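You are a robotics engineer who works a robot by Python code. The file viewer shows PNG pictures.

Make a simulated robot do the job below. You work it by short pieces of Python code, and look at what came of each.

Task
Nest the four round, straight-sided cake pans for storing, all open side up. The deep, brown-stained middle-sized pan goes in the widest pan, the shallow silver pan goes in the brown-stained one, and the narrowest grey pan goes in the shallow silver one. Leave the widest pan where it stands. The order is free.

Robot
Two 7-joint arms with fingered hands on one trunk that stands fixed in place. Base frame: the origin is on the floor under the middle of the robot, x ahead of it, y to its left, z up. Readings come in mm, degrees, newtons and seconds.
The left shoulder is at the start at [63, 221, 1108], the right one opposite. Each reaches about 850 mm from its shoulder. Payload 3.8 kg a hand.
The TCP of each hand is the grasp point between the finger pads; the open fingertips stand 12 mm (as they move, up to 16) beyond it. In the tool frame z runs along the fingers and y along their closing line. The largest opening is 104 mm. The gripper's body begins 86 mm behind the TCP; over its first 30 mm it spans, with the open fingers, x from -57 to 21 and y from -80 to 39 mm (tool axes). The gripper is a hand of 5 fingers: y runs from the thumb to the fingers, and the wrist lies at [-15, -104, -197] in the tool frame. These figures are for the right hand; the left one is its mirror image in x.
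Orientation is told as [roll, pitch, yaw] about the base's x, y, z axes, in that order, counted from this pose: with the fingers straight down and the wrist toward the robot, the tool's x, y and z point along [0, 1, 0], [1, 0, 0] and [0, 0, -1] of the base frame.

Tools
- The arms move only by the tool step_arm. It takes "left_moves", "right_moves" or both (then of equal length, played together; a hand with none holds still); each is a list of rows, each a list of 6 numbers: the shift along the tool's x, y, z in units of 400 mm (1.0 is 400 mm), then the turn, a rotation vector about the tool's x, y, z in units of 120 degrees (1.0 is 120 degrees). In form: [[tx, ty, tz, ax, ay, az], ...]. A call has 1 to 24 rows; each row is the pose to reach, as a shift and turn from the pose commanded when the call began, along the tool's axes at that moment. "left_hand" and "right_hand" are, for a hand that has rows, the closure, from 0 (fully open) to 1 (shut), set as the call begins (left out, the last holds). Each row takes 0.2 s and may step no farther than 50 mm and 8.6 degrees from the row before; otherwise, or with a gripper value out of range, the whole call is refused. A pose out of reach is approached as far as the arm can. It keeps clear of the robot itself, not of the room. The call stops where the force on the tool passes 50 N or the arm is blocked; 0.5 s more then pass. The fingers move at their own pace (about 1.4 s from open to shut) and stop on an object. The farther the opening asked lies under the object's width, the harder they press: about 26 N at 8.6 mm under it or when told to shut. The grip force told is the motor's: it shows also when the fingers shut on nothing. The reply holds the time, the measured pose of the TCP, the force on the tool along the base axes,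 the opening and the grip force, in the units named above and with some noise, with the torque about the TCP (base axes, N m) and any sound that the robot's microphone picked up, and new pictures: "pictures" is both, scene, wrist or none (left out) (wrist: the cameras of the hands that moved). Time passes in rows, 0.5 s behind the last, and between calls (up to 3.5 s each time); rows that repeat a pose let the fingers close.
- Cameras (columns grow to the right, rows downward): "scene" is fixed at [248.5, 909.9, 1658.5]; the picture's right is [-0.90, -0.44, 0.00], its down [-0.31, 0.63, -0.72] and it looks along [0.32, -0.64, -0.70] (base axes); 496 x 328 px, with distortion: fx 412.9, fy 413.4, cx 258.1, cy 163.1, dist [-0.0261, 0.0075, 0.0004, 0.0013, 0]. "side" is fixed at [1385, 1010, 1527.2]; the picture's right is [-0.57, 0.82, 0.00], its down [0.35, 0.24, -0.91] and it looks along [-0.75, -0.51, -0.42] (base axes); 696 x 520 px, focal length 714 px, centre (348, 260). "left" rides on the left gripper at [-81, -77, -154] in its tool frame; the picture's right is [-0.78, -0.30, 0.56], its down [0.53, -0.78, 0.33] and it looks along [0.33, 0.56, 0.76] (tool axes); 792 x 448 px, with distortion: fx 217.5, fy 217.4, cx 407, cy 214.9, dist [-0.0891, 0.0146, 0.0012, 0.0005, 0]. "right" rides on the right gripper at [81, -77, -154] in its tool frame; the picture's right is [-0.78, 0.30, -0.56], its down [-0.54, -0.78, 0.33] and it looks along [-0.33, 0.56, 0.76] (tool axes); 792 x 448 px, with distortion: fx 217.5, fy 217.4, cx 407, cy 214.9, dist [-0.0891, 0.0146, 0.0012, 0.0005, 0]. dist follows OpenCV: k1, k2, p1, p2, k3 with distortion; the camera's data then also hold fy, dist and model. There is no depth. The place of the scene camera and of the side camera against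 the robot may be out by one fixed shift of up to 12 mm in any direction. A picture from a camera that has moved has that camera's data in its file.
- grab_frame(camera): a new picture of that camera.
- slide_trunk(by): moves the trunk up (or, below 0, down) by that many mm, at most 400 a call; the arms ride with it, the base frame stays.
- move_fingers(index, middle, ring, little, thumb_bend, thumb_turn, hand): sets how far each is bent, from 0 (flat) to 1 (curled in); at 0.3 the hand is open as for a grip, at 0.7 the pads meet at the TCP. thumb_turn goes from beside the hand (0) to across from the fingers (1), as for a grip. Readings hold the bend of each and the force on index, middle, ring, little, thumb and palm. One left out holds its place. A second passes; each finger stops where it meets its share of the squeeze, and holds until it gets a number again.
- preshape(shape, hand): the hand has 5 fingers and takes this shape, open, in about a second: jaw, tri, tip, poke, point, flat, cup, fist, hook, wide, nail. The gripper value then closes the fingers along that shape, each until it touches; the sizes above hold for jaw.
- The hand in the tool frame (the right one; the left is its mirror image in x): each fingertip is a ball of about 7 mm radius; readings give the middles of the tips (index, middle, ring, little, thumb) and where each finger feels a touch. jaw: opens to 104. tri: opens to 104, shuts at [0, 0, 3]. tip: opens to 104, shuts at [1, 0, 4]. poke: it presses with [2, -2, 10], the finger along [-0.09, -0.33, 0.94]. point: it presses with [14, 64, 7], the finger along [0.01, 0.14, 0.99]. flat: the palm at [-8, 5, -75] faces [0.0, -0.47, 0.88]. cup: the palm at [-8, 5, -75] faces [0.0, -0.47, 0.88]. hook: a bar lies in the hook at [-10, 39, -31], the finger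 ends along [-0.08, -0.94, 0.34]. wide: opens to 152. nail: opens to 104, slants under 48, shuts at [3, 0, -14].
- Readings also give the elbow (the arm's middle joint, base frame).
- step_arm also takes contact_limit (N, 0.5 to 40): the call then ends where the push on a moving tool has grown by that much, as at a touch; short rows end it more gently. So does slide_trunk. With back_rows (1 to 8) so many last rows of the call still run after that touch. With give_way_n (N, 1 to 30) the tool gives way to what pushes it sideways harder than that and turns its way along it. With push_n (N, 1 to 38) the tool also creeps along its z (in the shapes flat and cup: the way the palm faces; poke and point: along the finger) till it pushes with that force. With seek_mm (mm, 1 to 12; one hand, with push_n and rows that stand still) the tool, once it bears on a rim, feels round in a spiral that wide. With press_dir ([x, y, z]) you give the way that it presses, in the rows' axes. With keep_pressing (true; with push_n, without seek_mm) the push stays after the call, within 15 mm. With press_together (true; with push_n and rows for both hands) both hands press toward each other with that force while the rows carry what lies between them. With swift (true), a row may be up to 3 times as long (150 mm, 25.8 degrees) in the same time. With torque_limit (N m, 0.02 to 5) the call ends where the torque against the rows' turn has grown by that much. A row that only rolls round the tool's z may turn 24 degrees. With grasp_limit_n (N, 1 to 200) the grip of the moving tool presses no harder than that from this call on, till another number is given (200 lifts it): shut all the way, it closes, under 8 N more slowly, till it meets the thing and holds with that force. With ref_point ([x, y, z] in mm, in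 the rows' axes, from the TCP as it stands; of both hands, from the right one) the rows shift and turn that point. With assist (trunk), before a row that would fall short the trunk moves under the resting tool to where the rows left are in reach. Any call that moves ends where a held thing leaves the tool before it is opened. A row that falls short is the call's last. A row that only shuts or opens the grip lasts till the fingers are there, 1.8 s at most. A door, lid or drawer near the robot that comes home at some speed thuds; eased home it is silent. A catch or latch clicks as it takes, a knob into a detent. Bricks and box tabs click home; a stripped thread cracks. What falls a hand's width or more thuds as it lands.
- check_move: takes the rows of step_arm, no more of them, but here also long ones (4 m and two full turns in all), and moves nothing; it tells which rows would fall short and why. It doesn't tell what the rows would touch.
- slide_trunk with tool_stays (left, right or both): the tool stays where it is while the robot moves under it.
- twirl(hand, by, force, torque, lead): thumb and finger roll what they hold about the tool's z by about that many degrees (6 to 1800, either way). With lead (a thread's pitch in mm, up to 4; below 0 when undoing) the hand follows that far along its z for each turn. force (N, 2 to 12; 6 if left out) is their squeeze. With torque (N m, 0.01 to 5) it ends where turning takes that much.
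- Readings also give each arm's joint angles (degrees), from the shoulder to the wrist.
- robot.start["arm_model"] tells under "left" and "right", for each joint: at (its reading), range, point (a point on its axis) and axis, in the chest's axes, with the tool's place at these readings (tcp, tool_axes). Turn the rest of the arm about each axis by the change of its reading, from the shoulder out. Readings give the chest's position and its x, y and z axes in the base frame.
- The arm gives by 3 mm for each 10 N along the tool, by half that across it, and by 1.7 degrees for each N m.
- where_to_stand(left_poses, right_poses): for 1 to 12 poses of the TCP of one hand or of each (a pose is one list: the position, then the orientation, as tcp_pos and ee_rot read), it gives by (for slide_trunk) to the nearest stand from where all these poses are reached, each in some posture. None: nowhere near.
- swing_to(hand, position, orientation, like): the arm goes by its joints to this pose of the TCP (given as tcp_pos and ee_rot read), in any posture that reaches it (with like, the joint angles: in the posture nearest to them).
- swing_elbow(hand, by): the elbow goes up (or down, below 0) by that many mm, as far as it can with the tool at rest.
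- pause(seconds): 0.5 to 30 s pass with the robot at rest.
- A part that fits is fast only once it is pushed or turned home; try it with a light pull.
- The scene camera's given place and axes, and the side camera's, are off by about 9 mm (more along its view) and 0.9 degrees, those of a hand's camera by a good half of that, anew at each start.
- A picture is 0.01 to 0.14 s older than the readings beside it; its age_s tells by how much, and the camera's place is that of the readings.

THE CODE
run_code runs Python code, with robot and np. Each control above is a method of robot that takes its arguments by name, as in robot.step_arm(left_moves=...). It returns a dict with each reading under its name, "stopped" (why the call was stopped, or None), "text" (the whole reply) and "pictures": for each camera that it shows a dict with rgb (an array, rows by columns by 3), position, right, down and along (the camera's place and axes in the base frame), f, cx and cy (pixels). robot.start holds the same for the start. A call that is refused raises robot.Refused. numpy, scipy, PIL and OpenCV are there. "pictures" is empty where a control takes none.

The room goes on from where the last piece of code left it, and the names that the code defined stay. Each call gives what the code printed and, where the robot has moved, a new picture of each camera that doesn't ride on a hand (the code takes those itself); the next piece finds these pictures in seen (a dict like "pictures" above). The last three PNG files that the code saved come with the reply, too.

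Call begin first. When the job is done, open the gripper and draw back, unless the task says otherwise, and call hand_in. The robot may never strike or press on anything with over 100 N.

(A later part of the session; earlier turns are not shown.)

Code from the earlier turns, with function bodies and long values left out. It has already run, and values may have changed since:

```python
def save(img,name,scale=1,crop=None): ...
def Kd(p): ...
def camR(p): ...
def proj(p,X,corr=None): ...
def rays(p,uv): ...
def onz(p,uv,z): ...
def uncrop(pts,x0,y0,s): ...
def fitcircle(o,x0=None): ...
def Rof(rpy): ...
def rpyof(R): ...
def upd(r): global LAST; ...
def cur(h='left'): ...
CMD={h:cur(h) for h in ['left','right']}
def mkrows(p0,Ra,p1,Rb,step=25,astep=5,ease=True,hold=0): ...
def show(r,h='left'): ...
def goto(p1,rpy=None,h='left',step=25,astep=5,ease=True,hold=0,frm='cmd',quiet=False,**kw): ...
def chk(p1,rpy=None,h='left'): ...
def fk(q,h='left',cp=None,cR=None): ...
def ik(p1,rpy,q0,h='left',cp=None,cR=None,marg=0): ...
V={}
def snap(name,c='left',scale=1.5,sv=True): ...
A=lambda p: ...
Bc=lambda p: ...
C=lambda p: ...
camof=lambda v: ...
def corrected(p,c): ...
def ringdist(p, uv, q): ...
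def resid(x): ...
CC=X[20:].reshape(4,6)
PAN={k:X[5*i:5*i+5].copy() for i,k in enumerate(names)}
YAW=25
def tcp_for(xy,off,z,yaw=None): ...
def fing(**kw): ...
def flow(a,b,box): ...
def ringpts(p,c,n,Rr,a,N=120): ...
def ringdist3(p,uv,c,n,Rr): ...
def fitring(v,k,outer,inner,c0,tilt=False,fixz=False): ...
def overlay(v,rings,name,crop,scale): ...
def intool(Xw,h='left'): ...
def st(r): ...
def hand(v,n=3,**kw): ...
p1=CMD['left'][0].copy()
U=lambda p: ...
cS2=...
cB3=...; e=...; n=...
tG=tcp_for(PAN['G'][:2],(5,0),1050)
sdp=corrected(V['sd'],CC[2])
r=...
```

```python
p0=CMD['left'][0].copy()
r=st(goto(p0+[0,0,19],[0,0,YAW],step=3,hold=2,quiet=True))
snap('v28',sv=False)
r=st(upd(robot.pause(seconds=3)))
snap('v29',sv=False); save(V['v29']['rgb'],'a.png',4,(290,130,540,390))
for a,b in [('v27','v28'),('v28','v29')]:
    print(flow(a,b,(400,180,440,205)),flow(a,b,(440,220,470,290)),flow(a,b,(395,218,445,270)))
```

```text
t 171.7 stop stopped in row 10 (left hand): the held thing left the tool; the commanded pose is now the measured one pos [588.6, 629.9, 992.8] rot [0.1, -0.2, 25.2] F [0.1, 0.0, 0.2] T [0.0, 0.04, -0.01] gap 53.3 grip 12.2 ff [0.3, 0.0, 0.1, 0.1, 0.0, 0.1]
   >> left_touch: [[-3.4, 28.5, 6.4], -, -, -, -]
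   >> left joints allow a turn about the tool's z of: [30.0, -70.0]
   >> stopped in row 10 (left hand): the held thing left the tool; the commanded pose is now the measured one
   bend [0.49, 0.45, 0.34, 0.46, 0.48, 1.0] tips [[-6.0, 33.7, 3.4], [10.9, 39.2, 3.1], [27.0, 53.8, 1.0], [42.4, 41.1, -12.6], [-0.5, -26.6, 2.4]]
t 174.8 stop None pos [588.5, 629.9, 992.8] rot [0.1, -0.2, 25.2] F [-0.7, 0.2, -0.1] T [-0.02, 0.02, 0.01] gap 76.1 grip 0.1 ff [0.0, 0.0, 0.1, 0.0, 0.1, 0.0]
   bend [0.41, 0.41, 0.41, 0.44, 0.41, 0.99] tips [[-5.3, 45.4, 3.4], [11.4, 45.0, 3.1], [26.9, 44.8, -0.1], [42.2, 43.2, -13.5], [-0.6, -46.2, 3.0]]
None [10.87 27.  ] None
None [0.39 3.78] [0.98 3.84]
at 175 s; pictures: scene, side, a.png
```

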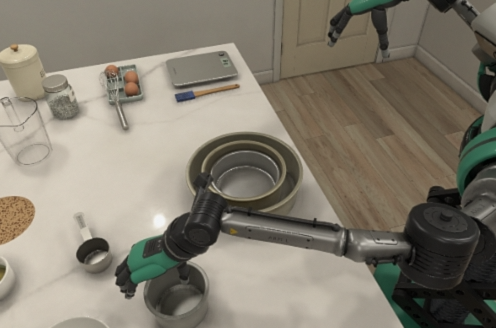

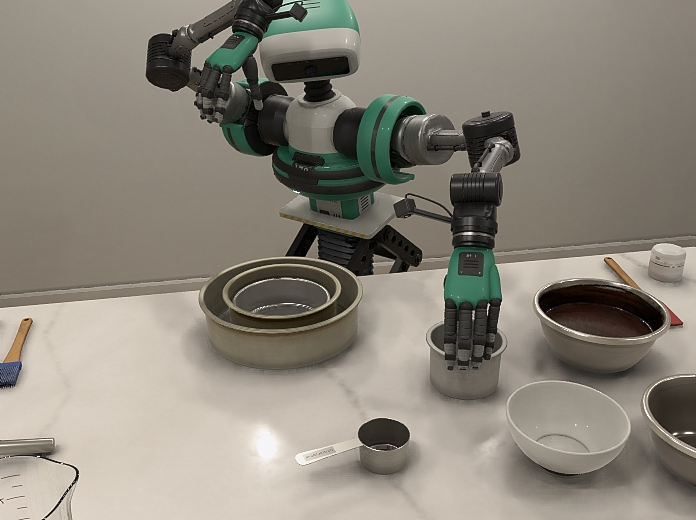

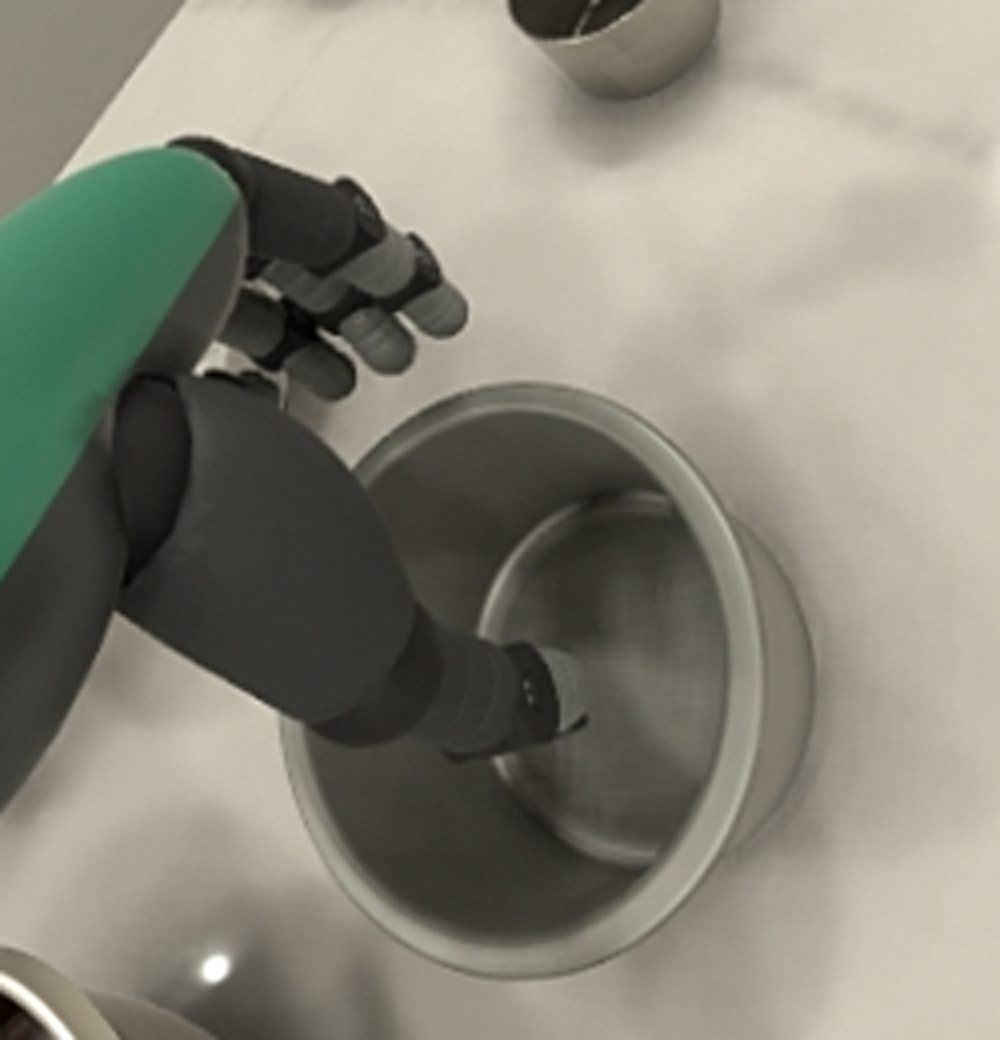

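```python
CMD['left']=cur(); p1=CMD['left'][0].copy()
r=st(goto([p1[0],p1[1],1030],[0,0,YAW],step=12,hold=1,quiet=True))
r=upd(robot.preshape(shape='jaw',hand='left'))
r=hand(0.6,n=4,grasp_limit_n=200)
snap('v30',sv=False); save(V['v30']['rgb'],'a.png',4,(330,170,580,420))
U=lambda p:uncrop(p,290,130,4)
cG,n,e=fitring('v29','G',U([(525,380),(762,690),(530,981),(281,730),(680,455),(690,905),(350,895),(385,440)]),U([(525,412),(728,690),(530,943)]),PAN['G'][:3]+[-30,-15,0])
print(cG.round(1),e.round(1))
overlay('v30',[('G',cG,[0,0,1])],'a.png',(330,170,580,420),4)
```

```text
t 176.4 stop None pos [588.8, 629.9, 1030.7] rot [0.1, -0.2, 25.2] F [-0.1, -0.1, -0.1] T [0.0, 0.0, 0.0] gap 76.2 grip 0.0 ff [0.1, 0.0, 0.0, 0.1, 0.0, 0.0]
   >> left joints allow a turn about the tool's z of: [30.0, -70.0]
   bend [0.41, 0.41, 0.41, 0.44, 0.41, 0.99] tips [[-5.3, 45.4, 3.4], [11.4, 45.0, 3.1], [26.9, 44.8, -0.1], [42.2, 43.2, -13.5], [-0.6, -46.2, 3.0]]
t 179.5 stop None pos [588.8, 629.9, 1030.6] rot [0.1, -0.2, 25.2] F [0.3, -0.2, 0.0] T [-0.01, 0.01, -0.03] gap 41.6 grip 0.1 ff [0.0, 0.0, 0.0, 0.0, 0.0, 0.1]
   >> left joints allow a turn about the tool's z of: [30.0, -70.0]
   bend [0.54, 0.54, 0.54, 0.54, 0.54, 1.0] tips [[-5.9, 28.3, 4.0], [11.3, 28.3, 4.4], [27.4, 28.8, -0.1], [42.0, 31.6, -11.6], [0.2, -27.4, 3.2]]
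[554.8 626.8 985.2] [ 0.9 -1.3  0.  -0.2 -0.7  0.4 -0.3 -0.3  0.7 -0.1  0.9]
at 180 s; pictures: scene, side, a.png
```

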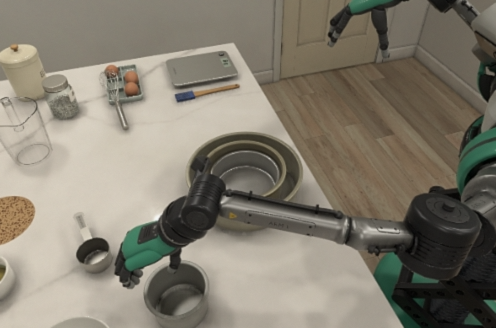

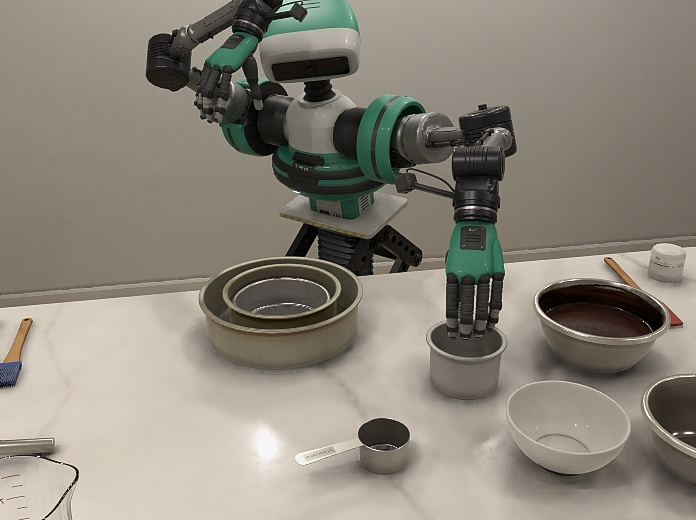

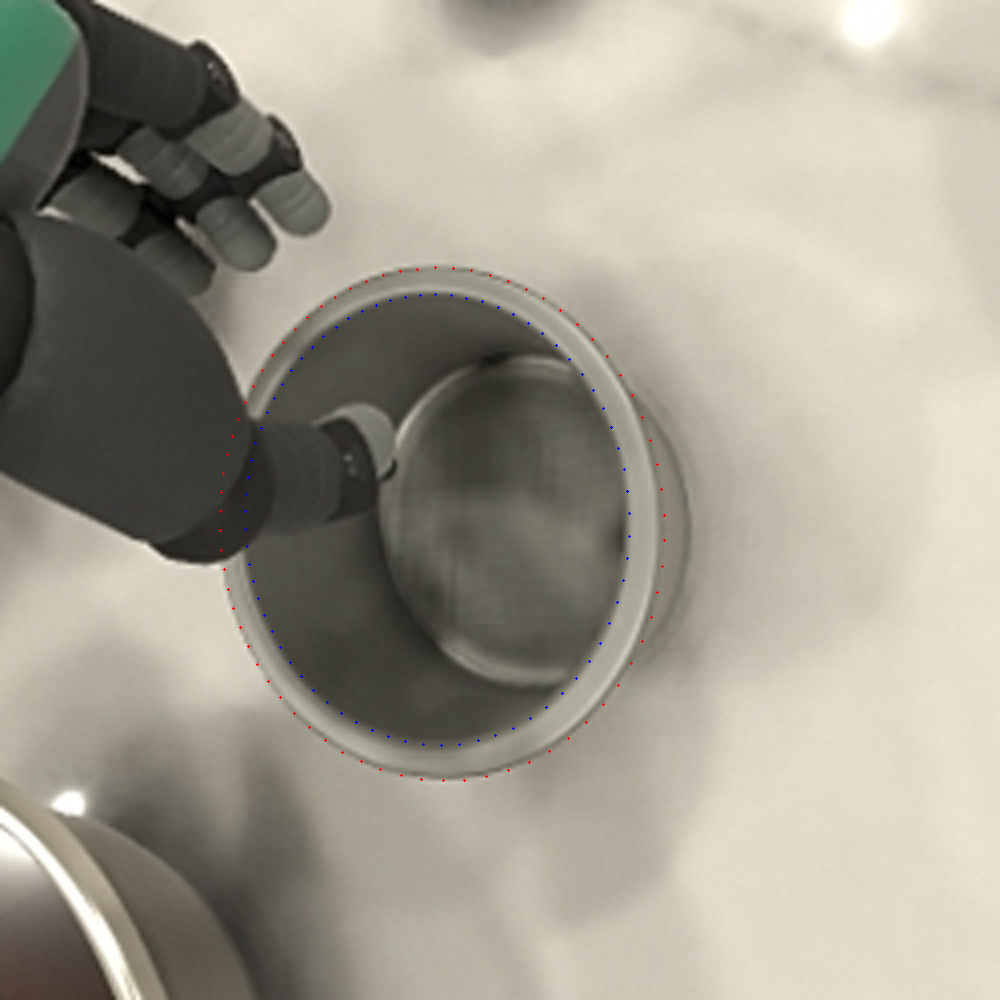

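```python
tG=tcp_for(cG[:2],(2,-51.5),1010); print(tG)
r=st(goto(tG,[0,0,YAW],step=10,quiet=True))
r=st(goto([tG[0],tG[1],971],step=3.5,ease=False,hold=1,contact_limit=3,quiet=True))
if r['stopped'] is None:
    r=hand(1.0,n=7)
    r=st(upd(robot.pause(seconds=1)))
snap('v31',sv=False); save(V['v31']['rgb'],'a.png',3.5,(320,170,600,448))
save(robot.grab_frame(camera='side')['pictures']['side']['rgb'],'b.png',5,(395,260,535,420))
```

```text
[ 602.29273721  646.75761317 1010.        ]
t 180.8 stop None pos [604.4, 647.0, 1010.6] rot [0.0, 0.1, 25.1] F [0.7, -0.4, 0.3] T [-0.02, 0.01, 0.0] gap 41.6 grip 0.1 ff [0.0, 0.0, 0.0, 0.1, 0.0, 0.0]
   >> left joints allow a turn about the tool's z of: [20.0, -60.0]
   bend [0.54, 0.54, 0.54, 0.54, 0.54, 1.0] tips [[-5.9, 28.3, 4.0], [11.3, 28.3, 4.4], [27.4, 28.8, -0.1], [42.0, 31.6, -11.6], [0.2, -27.4, 3.2]]
t 183.6 stop None pos [601.9, 645.8, 971.3] rot [0.1, 0.1, 25.2] F [0.1, 0.5, 0.9] T [-0.06, 0.04, 0.02] gap 41.6 grip 0.1 ff [0.1, 0.1, 0.1, 0.0, 0.1, 0.1]
   >> left joints allow a turn about the tool's z of: [20.0, -60.0]
   bend [0.54, 0.54, 0.54, 0.54, 0.54, 1.0] tips [[-5.9, 28.3, 4.0], [11.3, 28.3, 4.4], [27.4, 28.8, -0.1], [42.0, 31.6, -11.6], [0.2, -27.4, 3.2]]
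t 186.6 stop None pos [603.3, 646.6, 973.4] rot [0.0, 0.2, 25.1] F [-0.4, 0.6, -0.2] T [-0.04, 0.06, -0.03] gap 0.2 grip 25.9 ff [15.8, 6.4, 2.1, 0.0, 24.7, 0.0]
   >> left_touch: [[-5.1, -0.8, 4.2], [9.9, -1.1, 4.5], [25.6, -5.1, -0.2], -, [0.2, -3.3, 3.4]]
   >> left joints allow a turn about the tool's z of: [20.0, -60.0]
   bend [0.71, 0.71, 0.72, 0.72, 0.69, 1.0] tips [[-4.6, 4.1, 4.1], [12.1, 4.0, 3.5], [26.7, -1.1, 0.4], [42.6, 2.2, -12.1], [-0.2, -7.1, 2.9]]
t 187.6 stop None pos [603.3, 646.7, 973.5] rot [0.0, 0.2, 25.1] F [0.2, -0.1, 0.4] T [0.0, 0.09, -0.02] gap 0.2 grip 26.3 ff [15.9, 6.5, 2.2, 0.1, 24.5, 0.1]
   >> left_touch: [[-4.6, -1.0, 3.3], [10.4, -0.1, 3.2], [24.1, -4.7, 0.1], -, [-0.1, -2.8, 1.6]]
   bend [0.71, 0.71, 0.72, 0.72, 0.69, 1.0] tips [[-4.6, 4.1, 4.1], [12.1, 4.0, 3.5], [26.7, -1.1, 0.4], [42.6, 2.2, -12.1], [-0.2, -7.1, 2.9]]
at 188 s; pictures: scene, side, a.png, b.png
```

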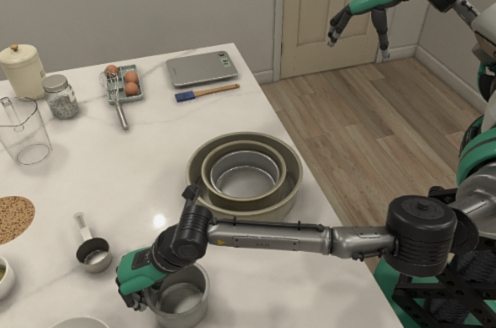

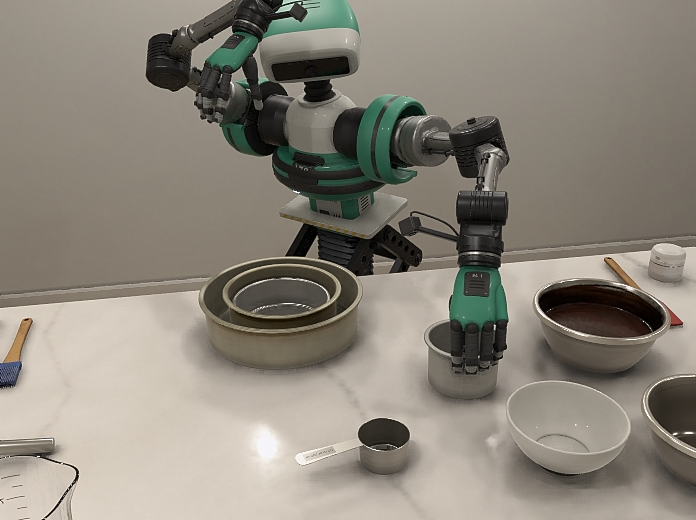

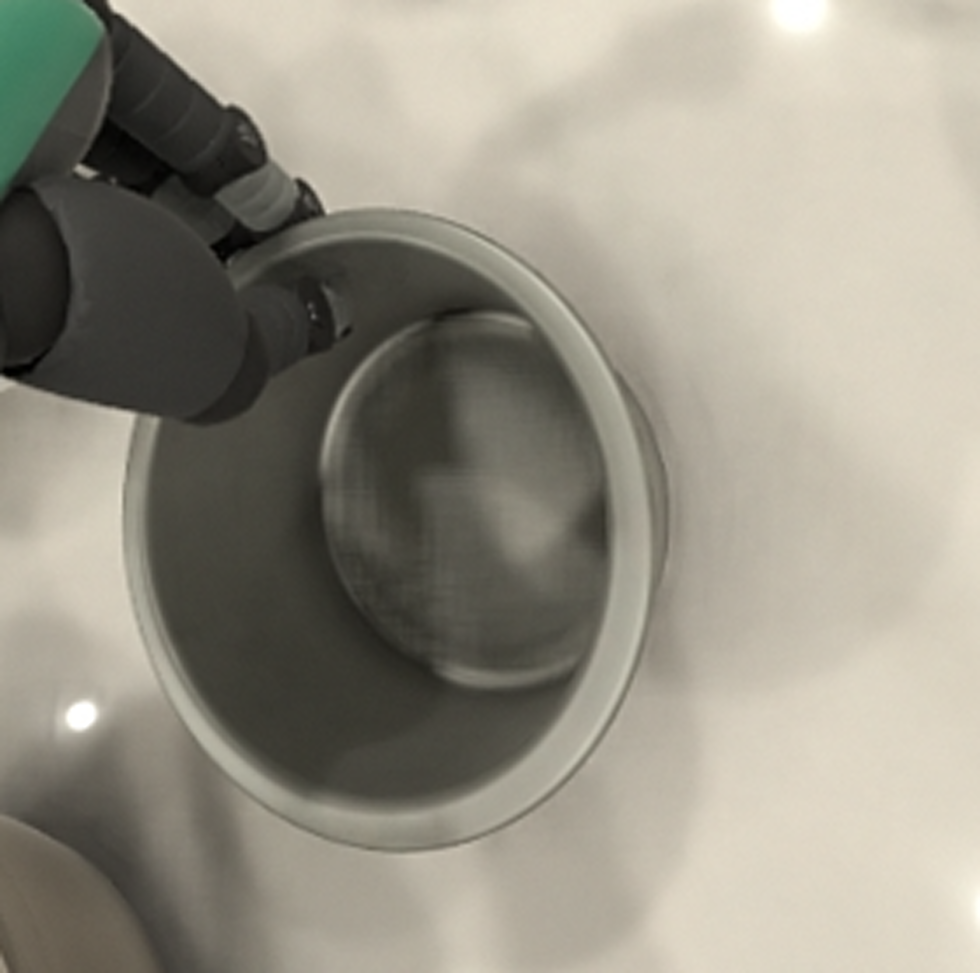

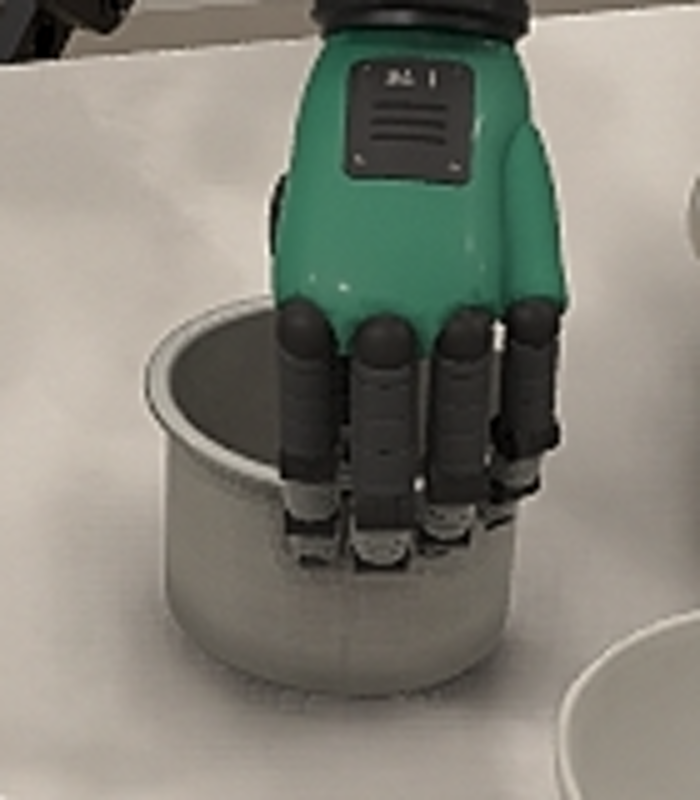

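```python
p0=CMD['left'][0].copy()
r=st(goto(p0+[0,0,18],[0,0,YAW],step=2.5,hold=2,quiet=True))
snap('v32',sv=False)
r=st(upd(robot.pause(seconds=3)))
snap('v33',sv=False); save(V['v33']['rgb'],'a.png',3.5,(320,170,600,448))
for a,b in [('v31','v32'),('v32','v33')]:
    print(flow(a,b,(420,222,465,255)),flow(a,b,(405,385,470,425)),flow(a,b,(480,280,520,370)))
```

```text
t 190.7 stop None pos [603.9, 645.8, 988.5] rot [0.0, 0.0, 25.1] F [-0.1, 0.1, -0.8] T [0.01, -0.09, 0.01] gap 0.2 grip 26.5 ff [15.6, 6.9, 0.9, 0.0, 23.5, 0.0]
   >> left_touch: [[-5.4, -0.3, 3.8], [11.2, -0.5, 3.6], [24.2, -6.3, 0.8], -, [-0.4, -3.1, 1.8]]
   >> left joints allow a turn about the tool's z of: [20.0, -60.0]
   bend [0.7, 0.71, 0.72, 0.72, 0.69, 1.0] tips [[-4.6, 4.1, 4.1], [12.1, 4.0, 3.5], [28.7, -1.0, -0.6], [42.6, 2.2, -12.1], [0.7, -8.5, 2.3]]
t 193.7 stop None pos [603.9, 645.8, 988.5] rot [0.0, 0.0, 25.1] F [-0.1, 0.8, -0.4] T [0.0, -0.07, 0.02] gap 0.2 grip 26.2 ff [15.4, 8.6, 1.0, 0.1, 23.7, 0.0]
   >> left_touch: [[-5.0, -0.2, 3.2], [8.2, 0.4, 4.3], [24.9, -5.3, 0.8], -, [0.6, -3.6, 2.3]]
   bend [0.71, 0.71, 0.72, 0.72, 0.69, 1.0] tips [[-4.6, 4.1, 4.1], [10.6, 4.1, 3.5], [28.7, -1.0, -0.6], [42.6, 2.2, -12.1], [0.7, -8.5, 2.3]]
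[1.83 0.59] [ 7.94 -4.55] [4.61 1.95]
[-1.92  0.42] [-0.15 -0.13] [-1.39  0.72]
at 194 s; pictures: scene, side, a.png
```

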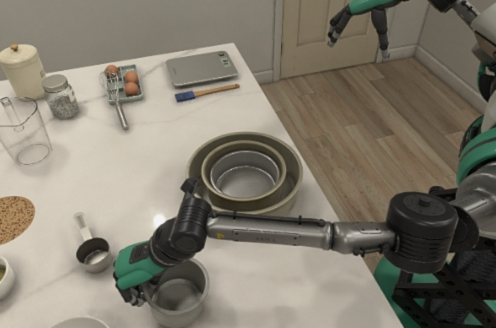

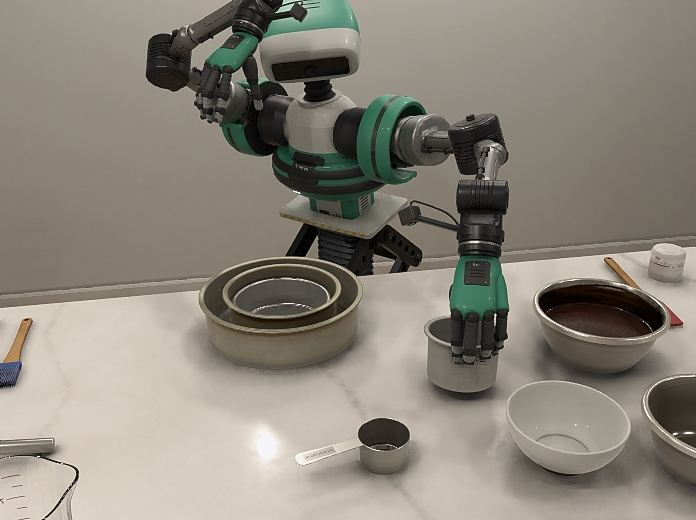

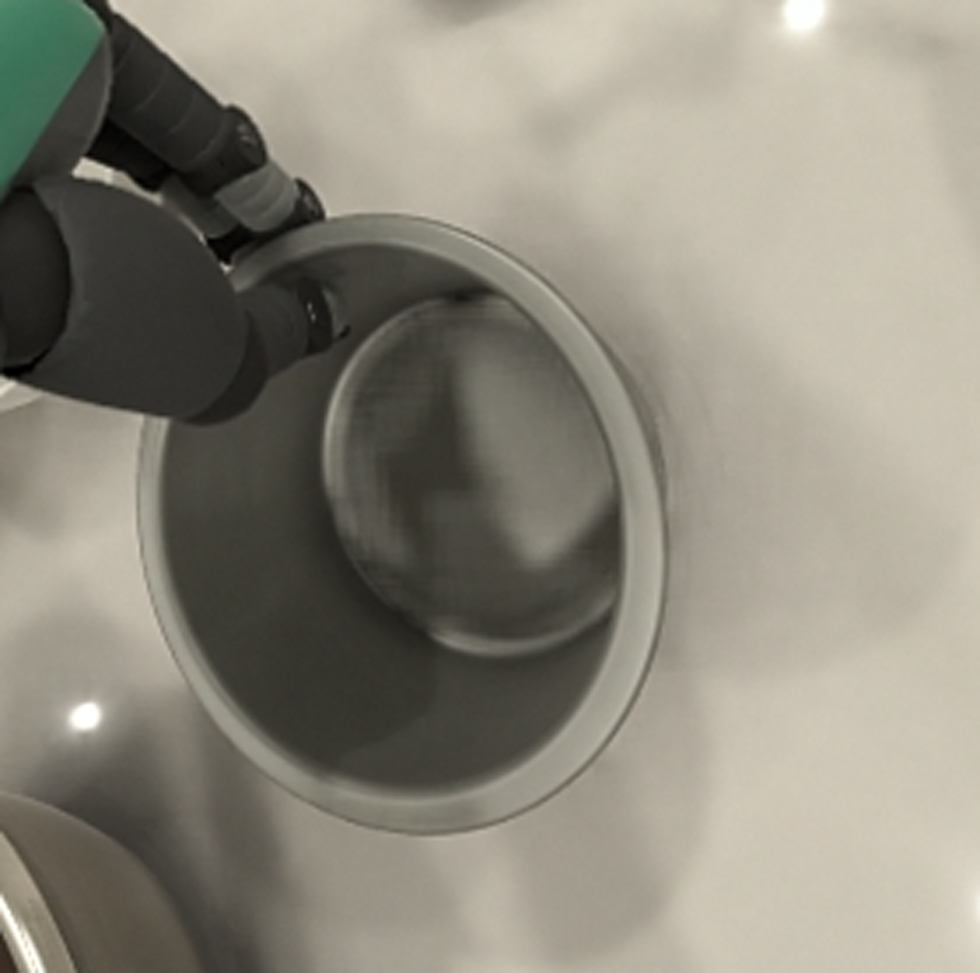

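```python
r=st(goto(p0+[0,0,35],step=4,hold=6,quiet=True))
snap('v34',sv=False)
print(flow('v33','v34',(420,222,465,255)),flow('v33','v34',(405,385,470,425)),flow('v33','v34',(480,280,520,370)))
U=lambda p:uncrop(p,320,170,3.5)
c,n,e=fitring('v33','G',U([(385,213),(667,545),(430,836),(137,480),(550,287),(590,760),(220,742),(280,240)]),U([(385,244),(622,545),(420,791),(162,480)]),[556,624,998],tilt=True)
pc=np.array([603.9,645.8,988.5]); Rc=Rof([0,0,25.1]); offG=Rc.T@(c-pc); nG=Rc.T@(n/np.linalg.norm(n))
print(c.round(1),n.round(3),e.round(1),offG.round(1),nG.round(3))
p,R=cur(); overlay('v34',[('G',p+R@offG,R@nG)],'a.png',(320,170,600,448),3.5)
chk([p0[0],p0[1],1095]); chk([630,325,1095])
```

```text
t 196.4 stop None pos [601.9, 648.1, 1005.6] rot [0.0, 0.0, 25.1] F [0.4, -0.5, -1.1] T [-0.01, -0.05, 0.03] gap 0.2 grip 26.3 ff [15.4, 8.6, 1.0, 0.1, 23.8, 0.0]
   >> left_touch: [[-4.3, 0.2, 5.1], [8.3, 0.1, 4.8], [24.9, -6.0, 1.7], -, [0.3, -2.6, 2.0]]
   >> left joints allow a turn about the tool's z of: [20.0, -60.0]
   bend [0.71, 0.71, 0.72, 0.72, 0.69, 1.0] tips [[-4.6, 4.1, 4.1], [10.6, 4.1, 3.5], [28.7, -1.0, -0.6], [42.6, 2.2, -12.1], [0.7, -8.5, 2.3]]
[-0.34 -0.04] [ 2.75 -0.68] [-0.17  0.01]
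[557.8 624.6 997. ] [-0.059 -0.042  1.   ] [ 0.2  0.2 -0.2 -0.5 -0.7  0.1  0.1 -0.4  0.4  0.   0.   0.5] [  0.4 -50.8  -8.5] [-0.013 -0.071 -0.997]
every row is in reach
left fingertips at the last pose, as now bent (base frame): [[609.0, 644.0, 1090.0], [603.0, 657.0, 1090.0], [591.0, 671.0, 1094.0], [587.0, 686.0, 1106.0], [596.0, 643.0, 1092.0]]
every row is in reach
left fingertips at the last pose, as now bent (base frame): [[637.0, 322.0, 1091.0], [631.0, 335.0, 1091.0], [619.0, 350.0, 1095.0], [615.0, 364.0, 1107.0], [624.0, 321.0, 1093.0]]
at 196 s; pictures: scene, side, a.png
```

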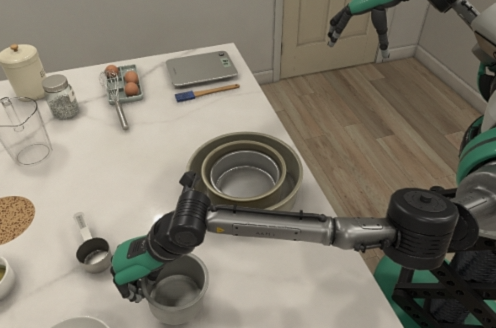

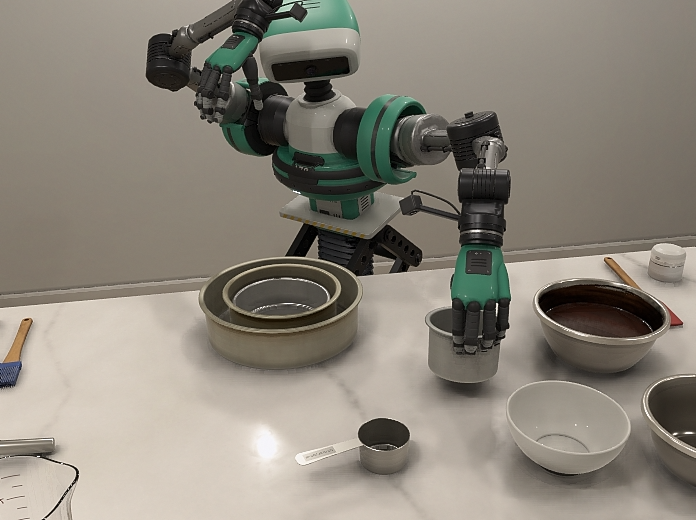

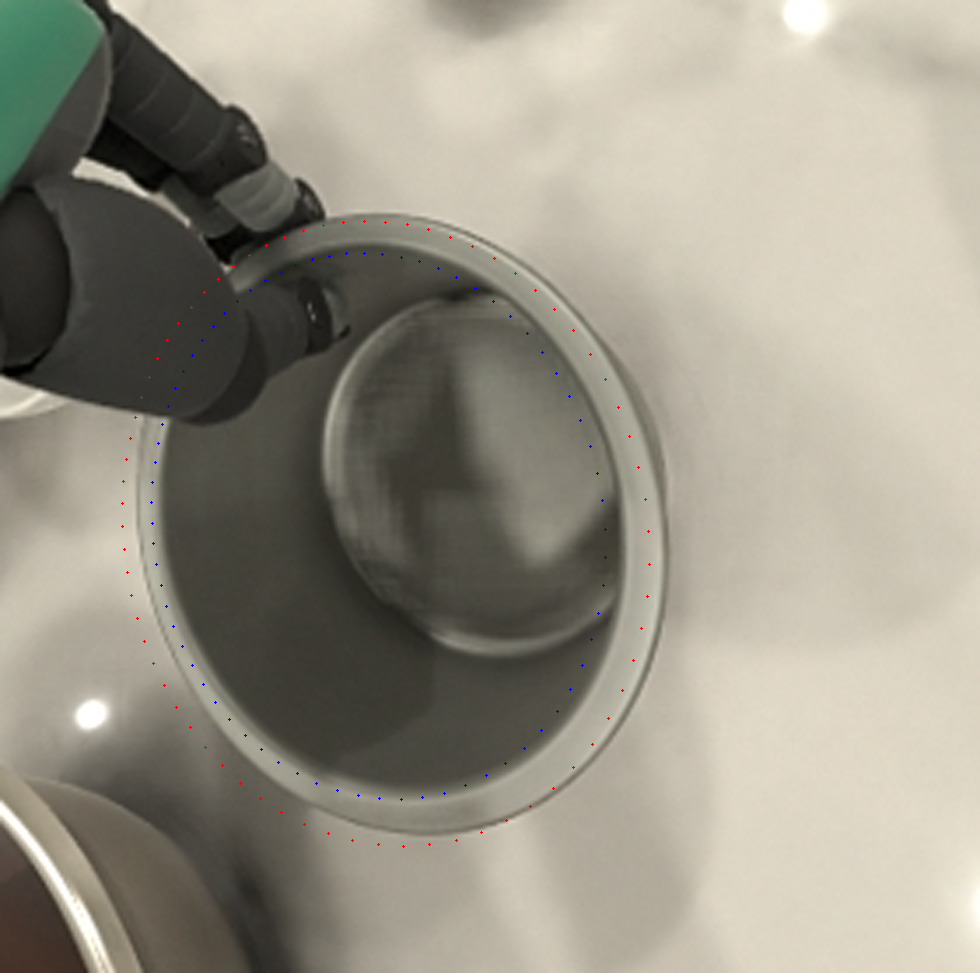

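```python
r=st(goto([p0[0],p0[1],1095],step=15,quiet=True))
cS3=np.array([587.0,303.0])
tD=tcp_for(cS3,(0.5,-48.5),1095); print(tD)
if r['stopped'] is None and r['left_finger forces'][4]>12:
    r=st(goto(tD,[0,0,YAW],step=23,hold=1,quiet=True))
snap('v35')
```

```text
t 198.8 stop None pos [604.9, 646.0, 1095.1] rot [0.0, 0.0, 25.1] F [-0.3, -0.2, -0.2] T [0.02, -0.07, 0.0] gap 0.2 grip 25.6 ff [15.8, 6.6, 1.3, 0.1, 23.8, 0.1]
   >> left_touch: [[-5.0, 0.3, 4.9], [11.2, -1.4, 4.1], [23.9, -5.9, 0.2], -, [0.2, -3.7, 1.5]]
   >> left joints allow a turn about the tool's z of: [0.0, -40.0]
   bend [0.7, 0.71, 0.72, 0.72, 0.69, 1.0] tips [[-6.5, 4.2, 4.6], [12.2, 4.0, 3.8], [27.4, -0.7, -0.6], [42.6, 2.2, -12.1], [1.1, -7.2, 3.4]]
[ 631.1672368  323.0438318 1095.       ]
t 203.7 stop None pos [633.5, 323.0, 1093.9] rot [0.1, 0.0, 25.1] F [-0.6, 0.2, -1.1] T [0.02, -0.06, 0.0] gap 0.2 grip 25.9 ff [14.7, 7.3, 1.3, 0.0, 22.7, 0.1]
   >> left_touch: [[-5.4, -1.3, 4.1], [8.6, 0.5, 4.1], [24.8, -5.4, 0.6], -, [0.1, -2.5, 1.8]]
   >> left joints allow a turn about the tool's z of: [90.0, -50.0]
   bend [0.7, 0.71, 0.72, 0.72, 0.69, 1.0] tips [[-6.5, 3.4, 4.5], [10.4, 4.0, 3.4], [28.0, 0.2, -0.3], [42.6, 2.2, -12.1], [0.5, -8.3, 3.5]]
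at 204 s; pictures: scene, side, v35.png
```

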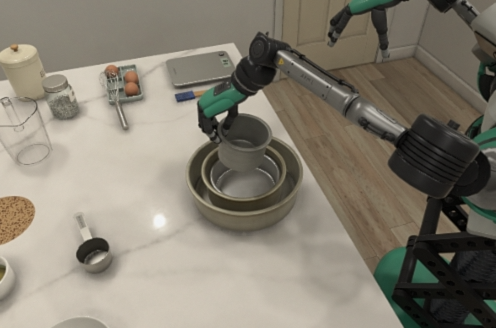

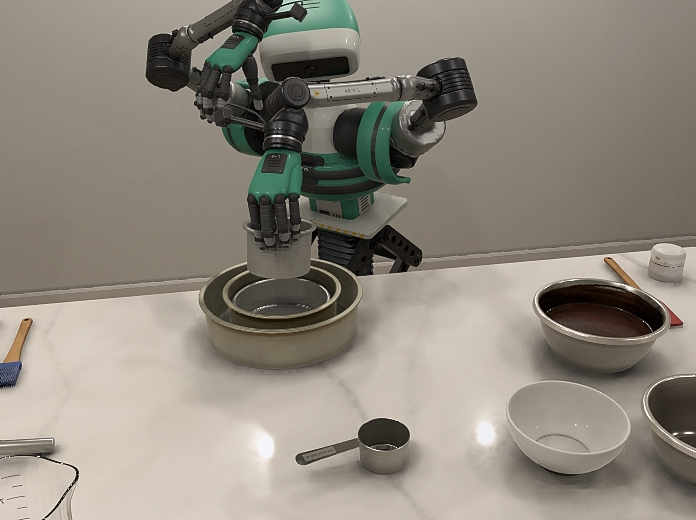

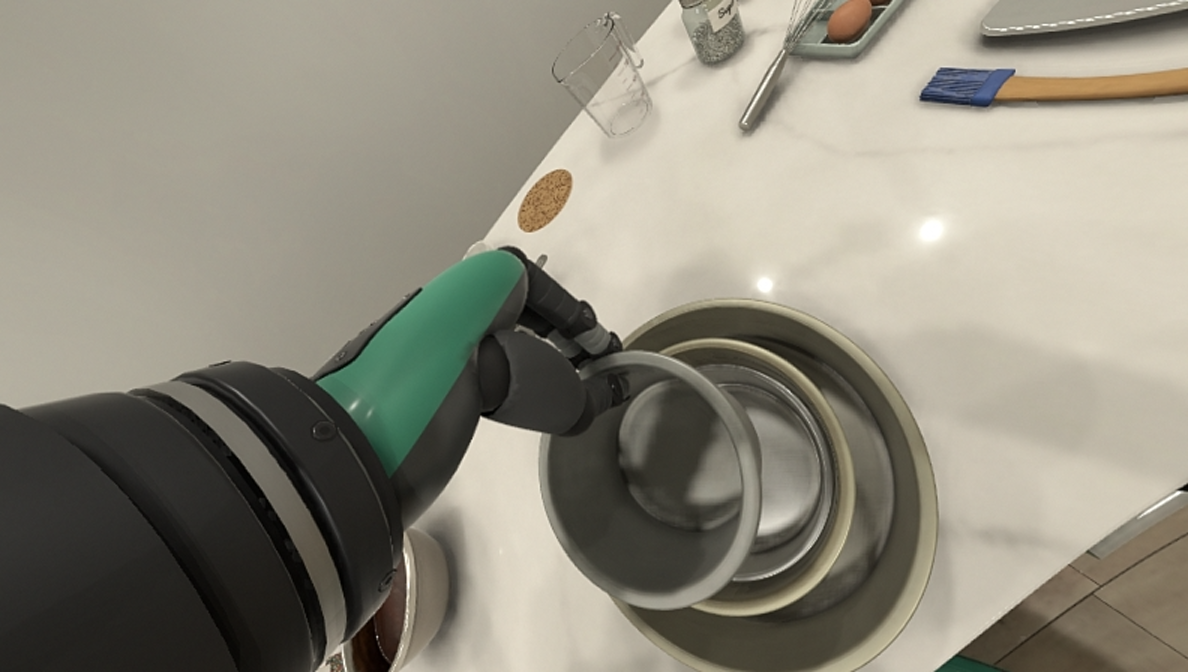

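```python
r=st(goto([tD[0]-1.5,tD[1],1006],step=4.5,ease=False,contact_limit=4,quiet=True))
if r['stopped'] is None:
    r=st(goto([tD[0]-1.5,tD[1],978],step=1.3,ease=False,contact_limit=6,quiet=True))
snap('v36',sv=False); save(V['v36']['rgb'],'a.png',3,(300,130,660,448))
save(robot.grab_frame(camera='scene')['pictures']['scene']['rgb'],'b.png',6,(175,110,315,240))
```

```text
t 208.1 stop None pos [631.8, 322.7, 1005.7] rot [0.1, 0.0, 25.1] F [-0.3, -0.7, -2.4] T [0.04, -0.04, 0.01] gap 0.2 grip 25.7 ff [16.3, 6.5, 1.6, 0.0, 23.7, 0.1]
   >> left_touch: [[-6.4, -1.1, 5.9], [10.6, -0.8, 5.0], [23.2, -6.0, 1.0], -, [-0.3, -3.9, 1.8]]
   >> left joints allow a turn about the tool's z of: [110.0, -60.0]
   bend [0.7, 0.71, 0.72, 0.72, 0.69, 1.0] tips [[-6.0, 2.8, 4.4], [12.0, 3.9, 3.6], [26.9, -0.9, 0.1], [42.6, 2.2, -12.1], [0.5, -8.3, 3.5]]
t 213.1 stop stopped in row 22 (left hand): the force on the tool changed by as much as was asked; the commanded pose now lies on the row's line, as far along as the tool got pos [628.9, 322.4, 982.4] rot [0.1, 0.3, 25.1] F [0.2, 0.7, 1.1] T [-0.01, 0.16, 0.01] gap 0.2 grip 25.9 ff [17.7, 7.3, 1.7, 0.0, 25.6, 0.0]
   >> left_touch: [[-5.7, -1.1, 3.8], [10.0, -1.8, 4.5], [24.3, -5.2, 0.3], -, [-0.1, -2.7, 2.1]]
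   >> left joints allow a turn about the tool's z of: [110.0, -60.0]
   >> stopped in row 22 (left hand): the force on the tool changed by as much as was asked; the commanded pose now lies on the row's line, as far along as the tool got
   bend [0.7, 0.71, 0.72, 0.72, 0.69, 1.0] tips [[-5.7, 4.4, 4.0], [12.0, 3.9, 3.6], [27.2, 1.0, 0.2], [42.6, 2.2, -12.1], [0.4, -7.9, 2.3]]
at 213 s; pictures: scene, side, a.png, b.png
```

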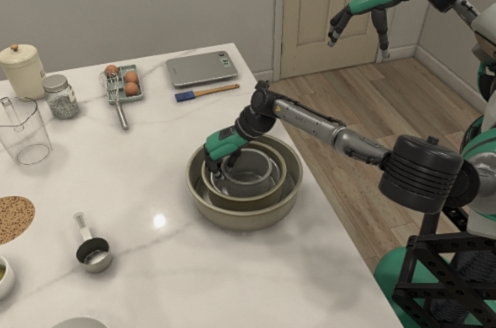

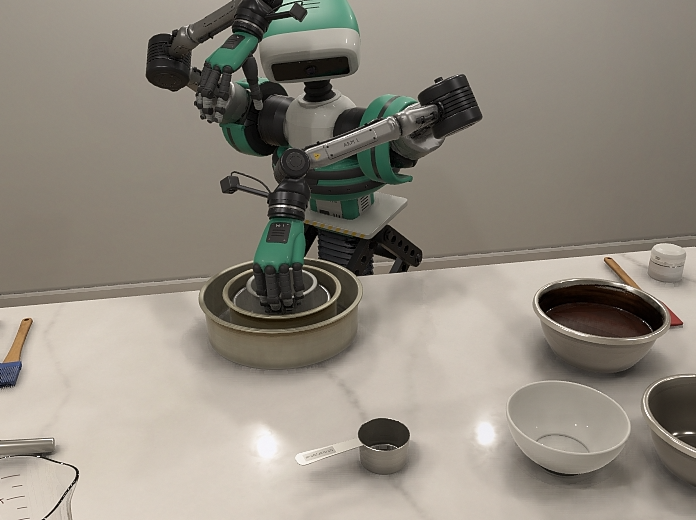

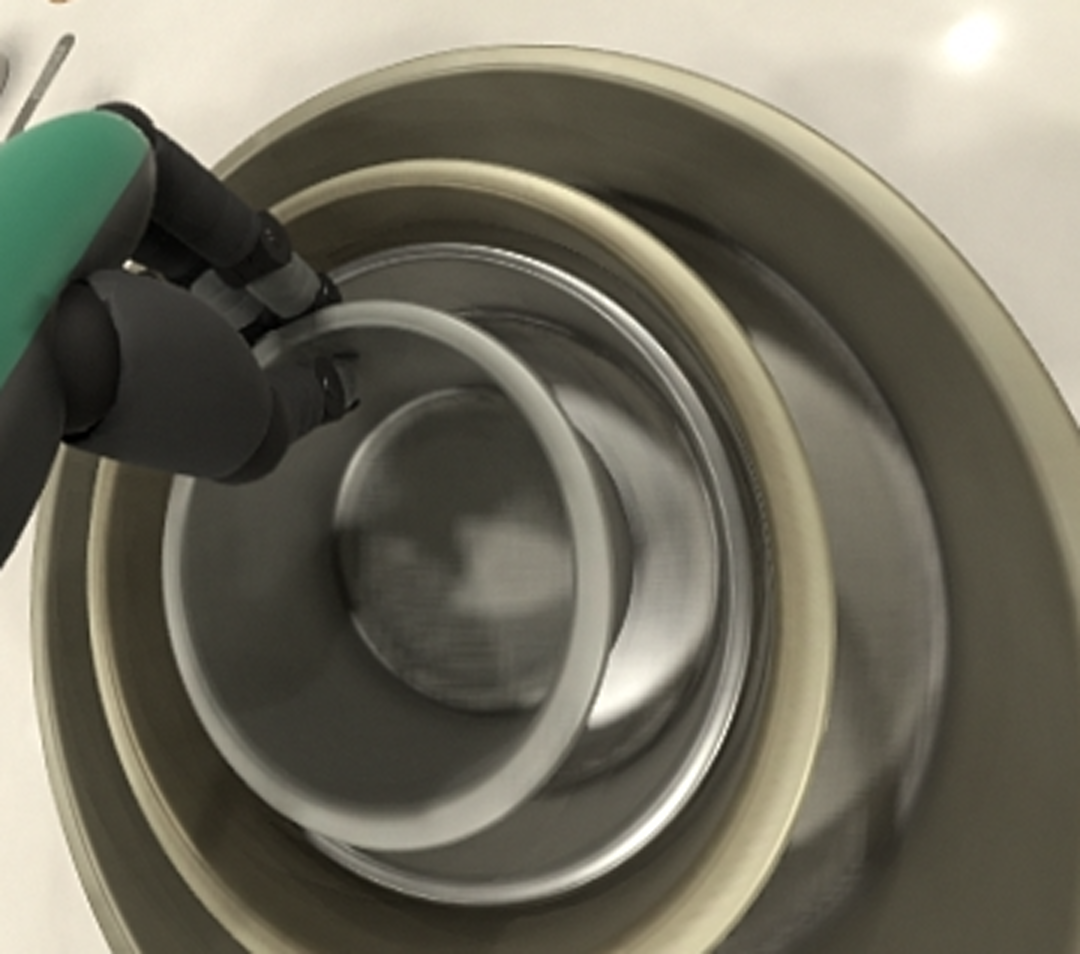

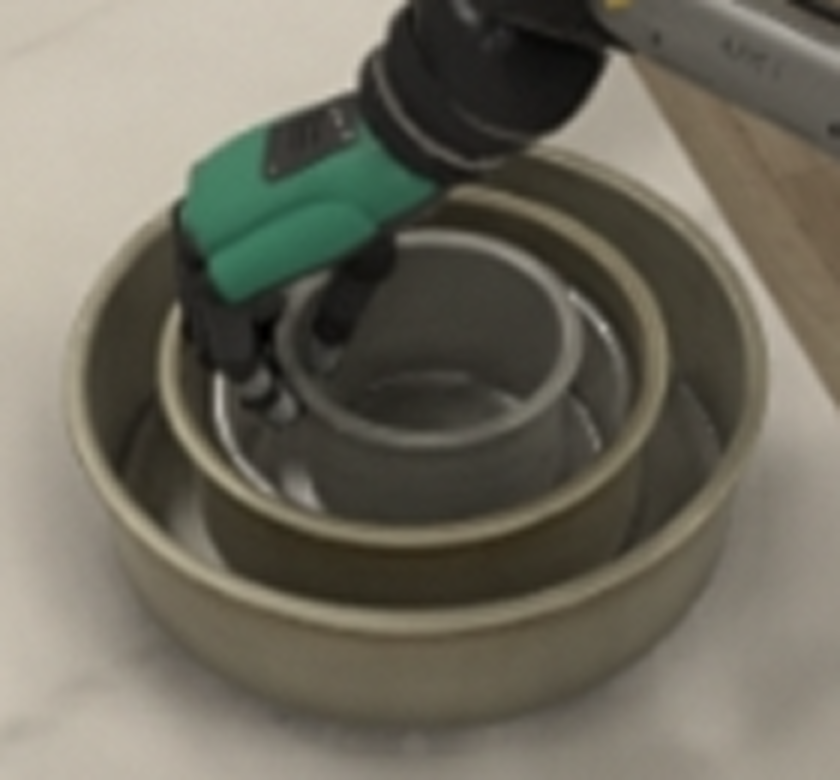

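```python
r=hand(0.8,n=4)
r=st(upd(robot.pause(seconds=0.5)))
CMD['left']=cur(); p1=CMD['left'][0].copy()
if max(r['left_finger forces'])<1.5:
    r=st(goto([p1[0],p1[1],p1[2]+36],[0,0,YAW],step=3,ease=False,contact_limit=3,quiet=True))
    if r['stopped'] is None:
        r=st(goto([p1[0],p1[1],1090],step=18,hold=1,quiet=True))
snap('v37',sv=False); save(V['v37']['rgb'],'a.png',3.5,(340,170,650,448))
```

```text
t 215.0 stop None pos [629.1, 322.3, 983.1] rot [0.0, 0.2, 25.1] F [-0.9, -1.1, 0.1] T [0.02, 0.0, -0.01] gap 21.1 grip 0.0 ff [0.0, 1.1, 0.0, 0.0, 0.0, 0.1]
   >> left_touch: [-, [11.3, 40.3, -8.0], -, -, -]
   >> left joints allow a turn about the tool's z of: [110.0, -60.0]
   bend [0.62, 0.62, 0.62, 0.62, 0.61, 1.0] tips [[-5.8, 17.7, 4.3], [11.2, 16.9, 4.4], [27.1, 18.9, 0.0], [42.3, 19.9, -12.0], [0.9, -18.4, 3.3]]
t 215.5 stop None pos [629.2, 322.3, 983.1] rot [0.1, 0.2, 25.1] F [-1.2, -0.1, -0.7] T [0.0, -0.02, -0.01] gap 21.1 grip 0.2 ff [0.0, 0.9, 0.1, 0.1, 0.0, 0.0]
   >> left_touch: [-, [11.2, 41.6, -8.2], -, -, -]
   bend [0.62, 0.62, 0.62, 0.62, 0.61, 1.0] tips [[-5.8, 17.7, 4.3], [11.2, 16.9, 4.4], [27.1, 18.9, 0.0], [42.3, 19.9, -12.0], [0.9, -18.4, 3.3]]
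t 218.4 stop None pos [629.5, 323.0, 1019.1] rot [0.0, 0.2, 25.1] F [-0.4, 0.0, 0.3] T [-0.01, -0.04, 0.03] gap 21.4 grip 0.1 ff [0.0, 0.0, 0.1, 0.0, 0.0, 0.0]
   >> left joints allow a turn about the tool's z of: [110.0, -60.0]
   bend [0.62, 0.62, 0.62, 0.62, 0.61, 1.0] tips [[-5.8, 17.7, 4.3], [11.2, 16.9, 4.4], [27.1, 18.9, 0.0], [42.3, 19.9, -12.0], [0.9, -18.4, 3.3]]
t 220.1 stop None pos [631.0, 323.2, 1089.5] rot [0.0, 0.2, 25.1] F [-0.5, 0.1, -0.9] T [0.01, -0.01, -0.04] gap 21.4 grip 0.0 ff [0.0, 0.0, 0.0, 0.0, 0.1, 0.1]
   >> left joints allow a turn about the tool's z of: [100.0, -50.0]
   bend [0.62, 0.62, 0.62, 0.62, 0.61, 1.0] tips [[-5.8, 17.7, 4.3], [11.2, 16.9, 4.4], [27.1, 18.9, 0.0], [42.3, 19.9, -12.0], [0.9, -18.4, 3.3]]
at 220 s; pictures: scene, side, a.png
```

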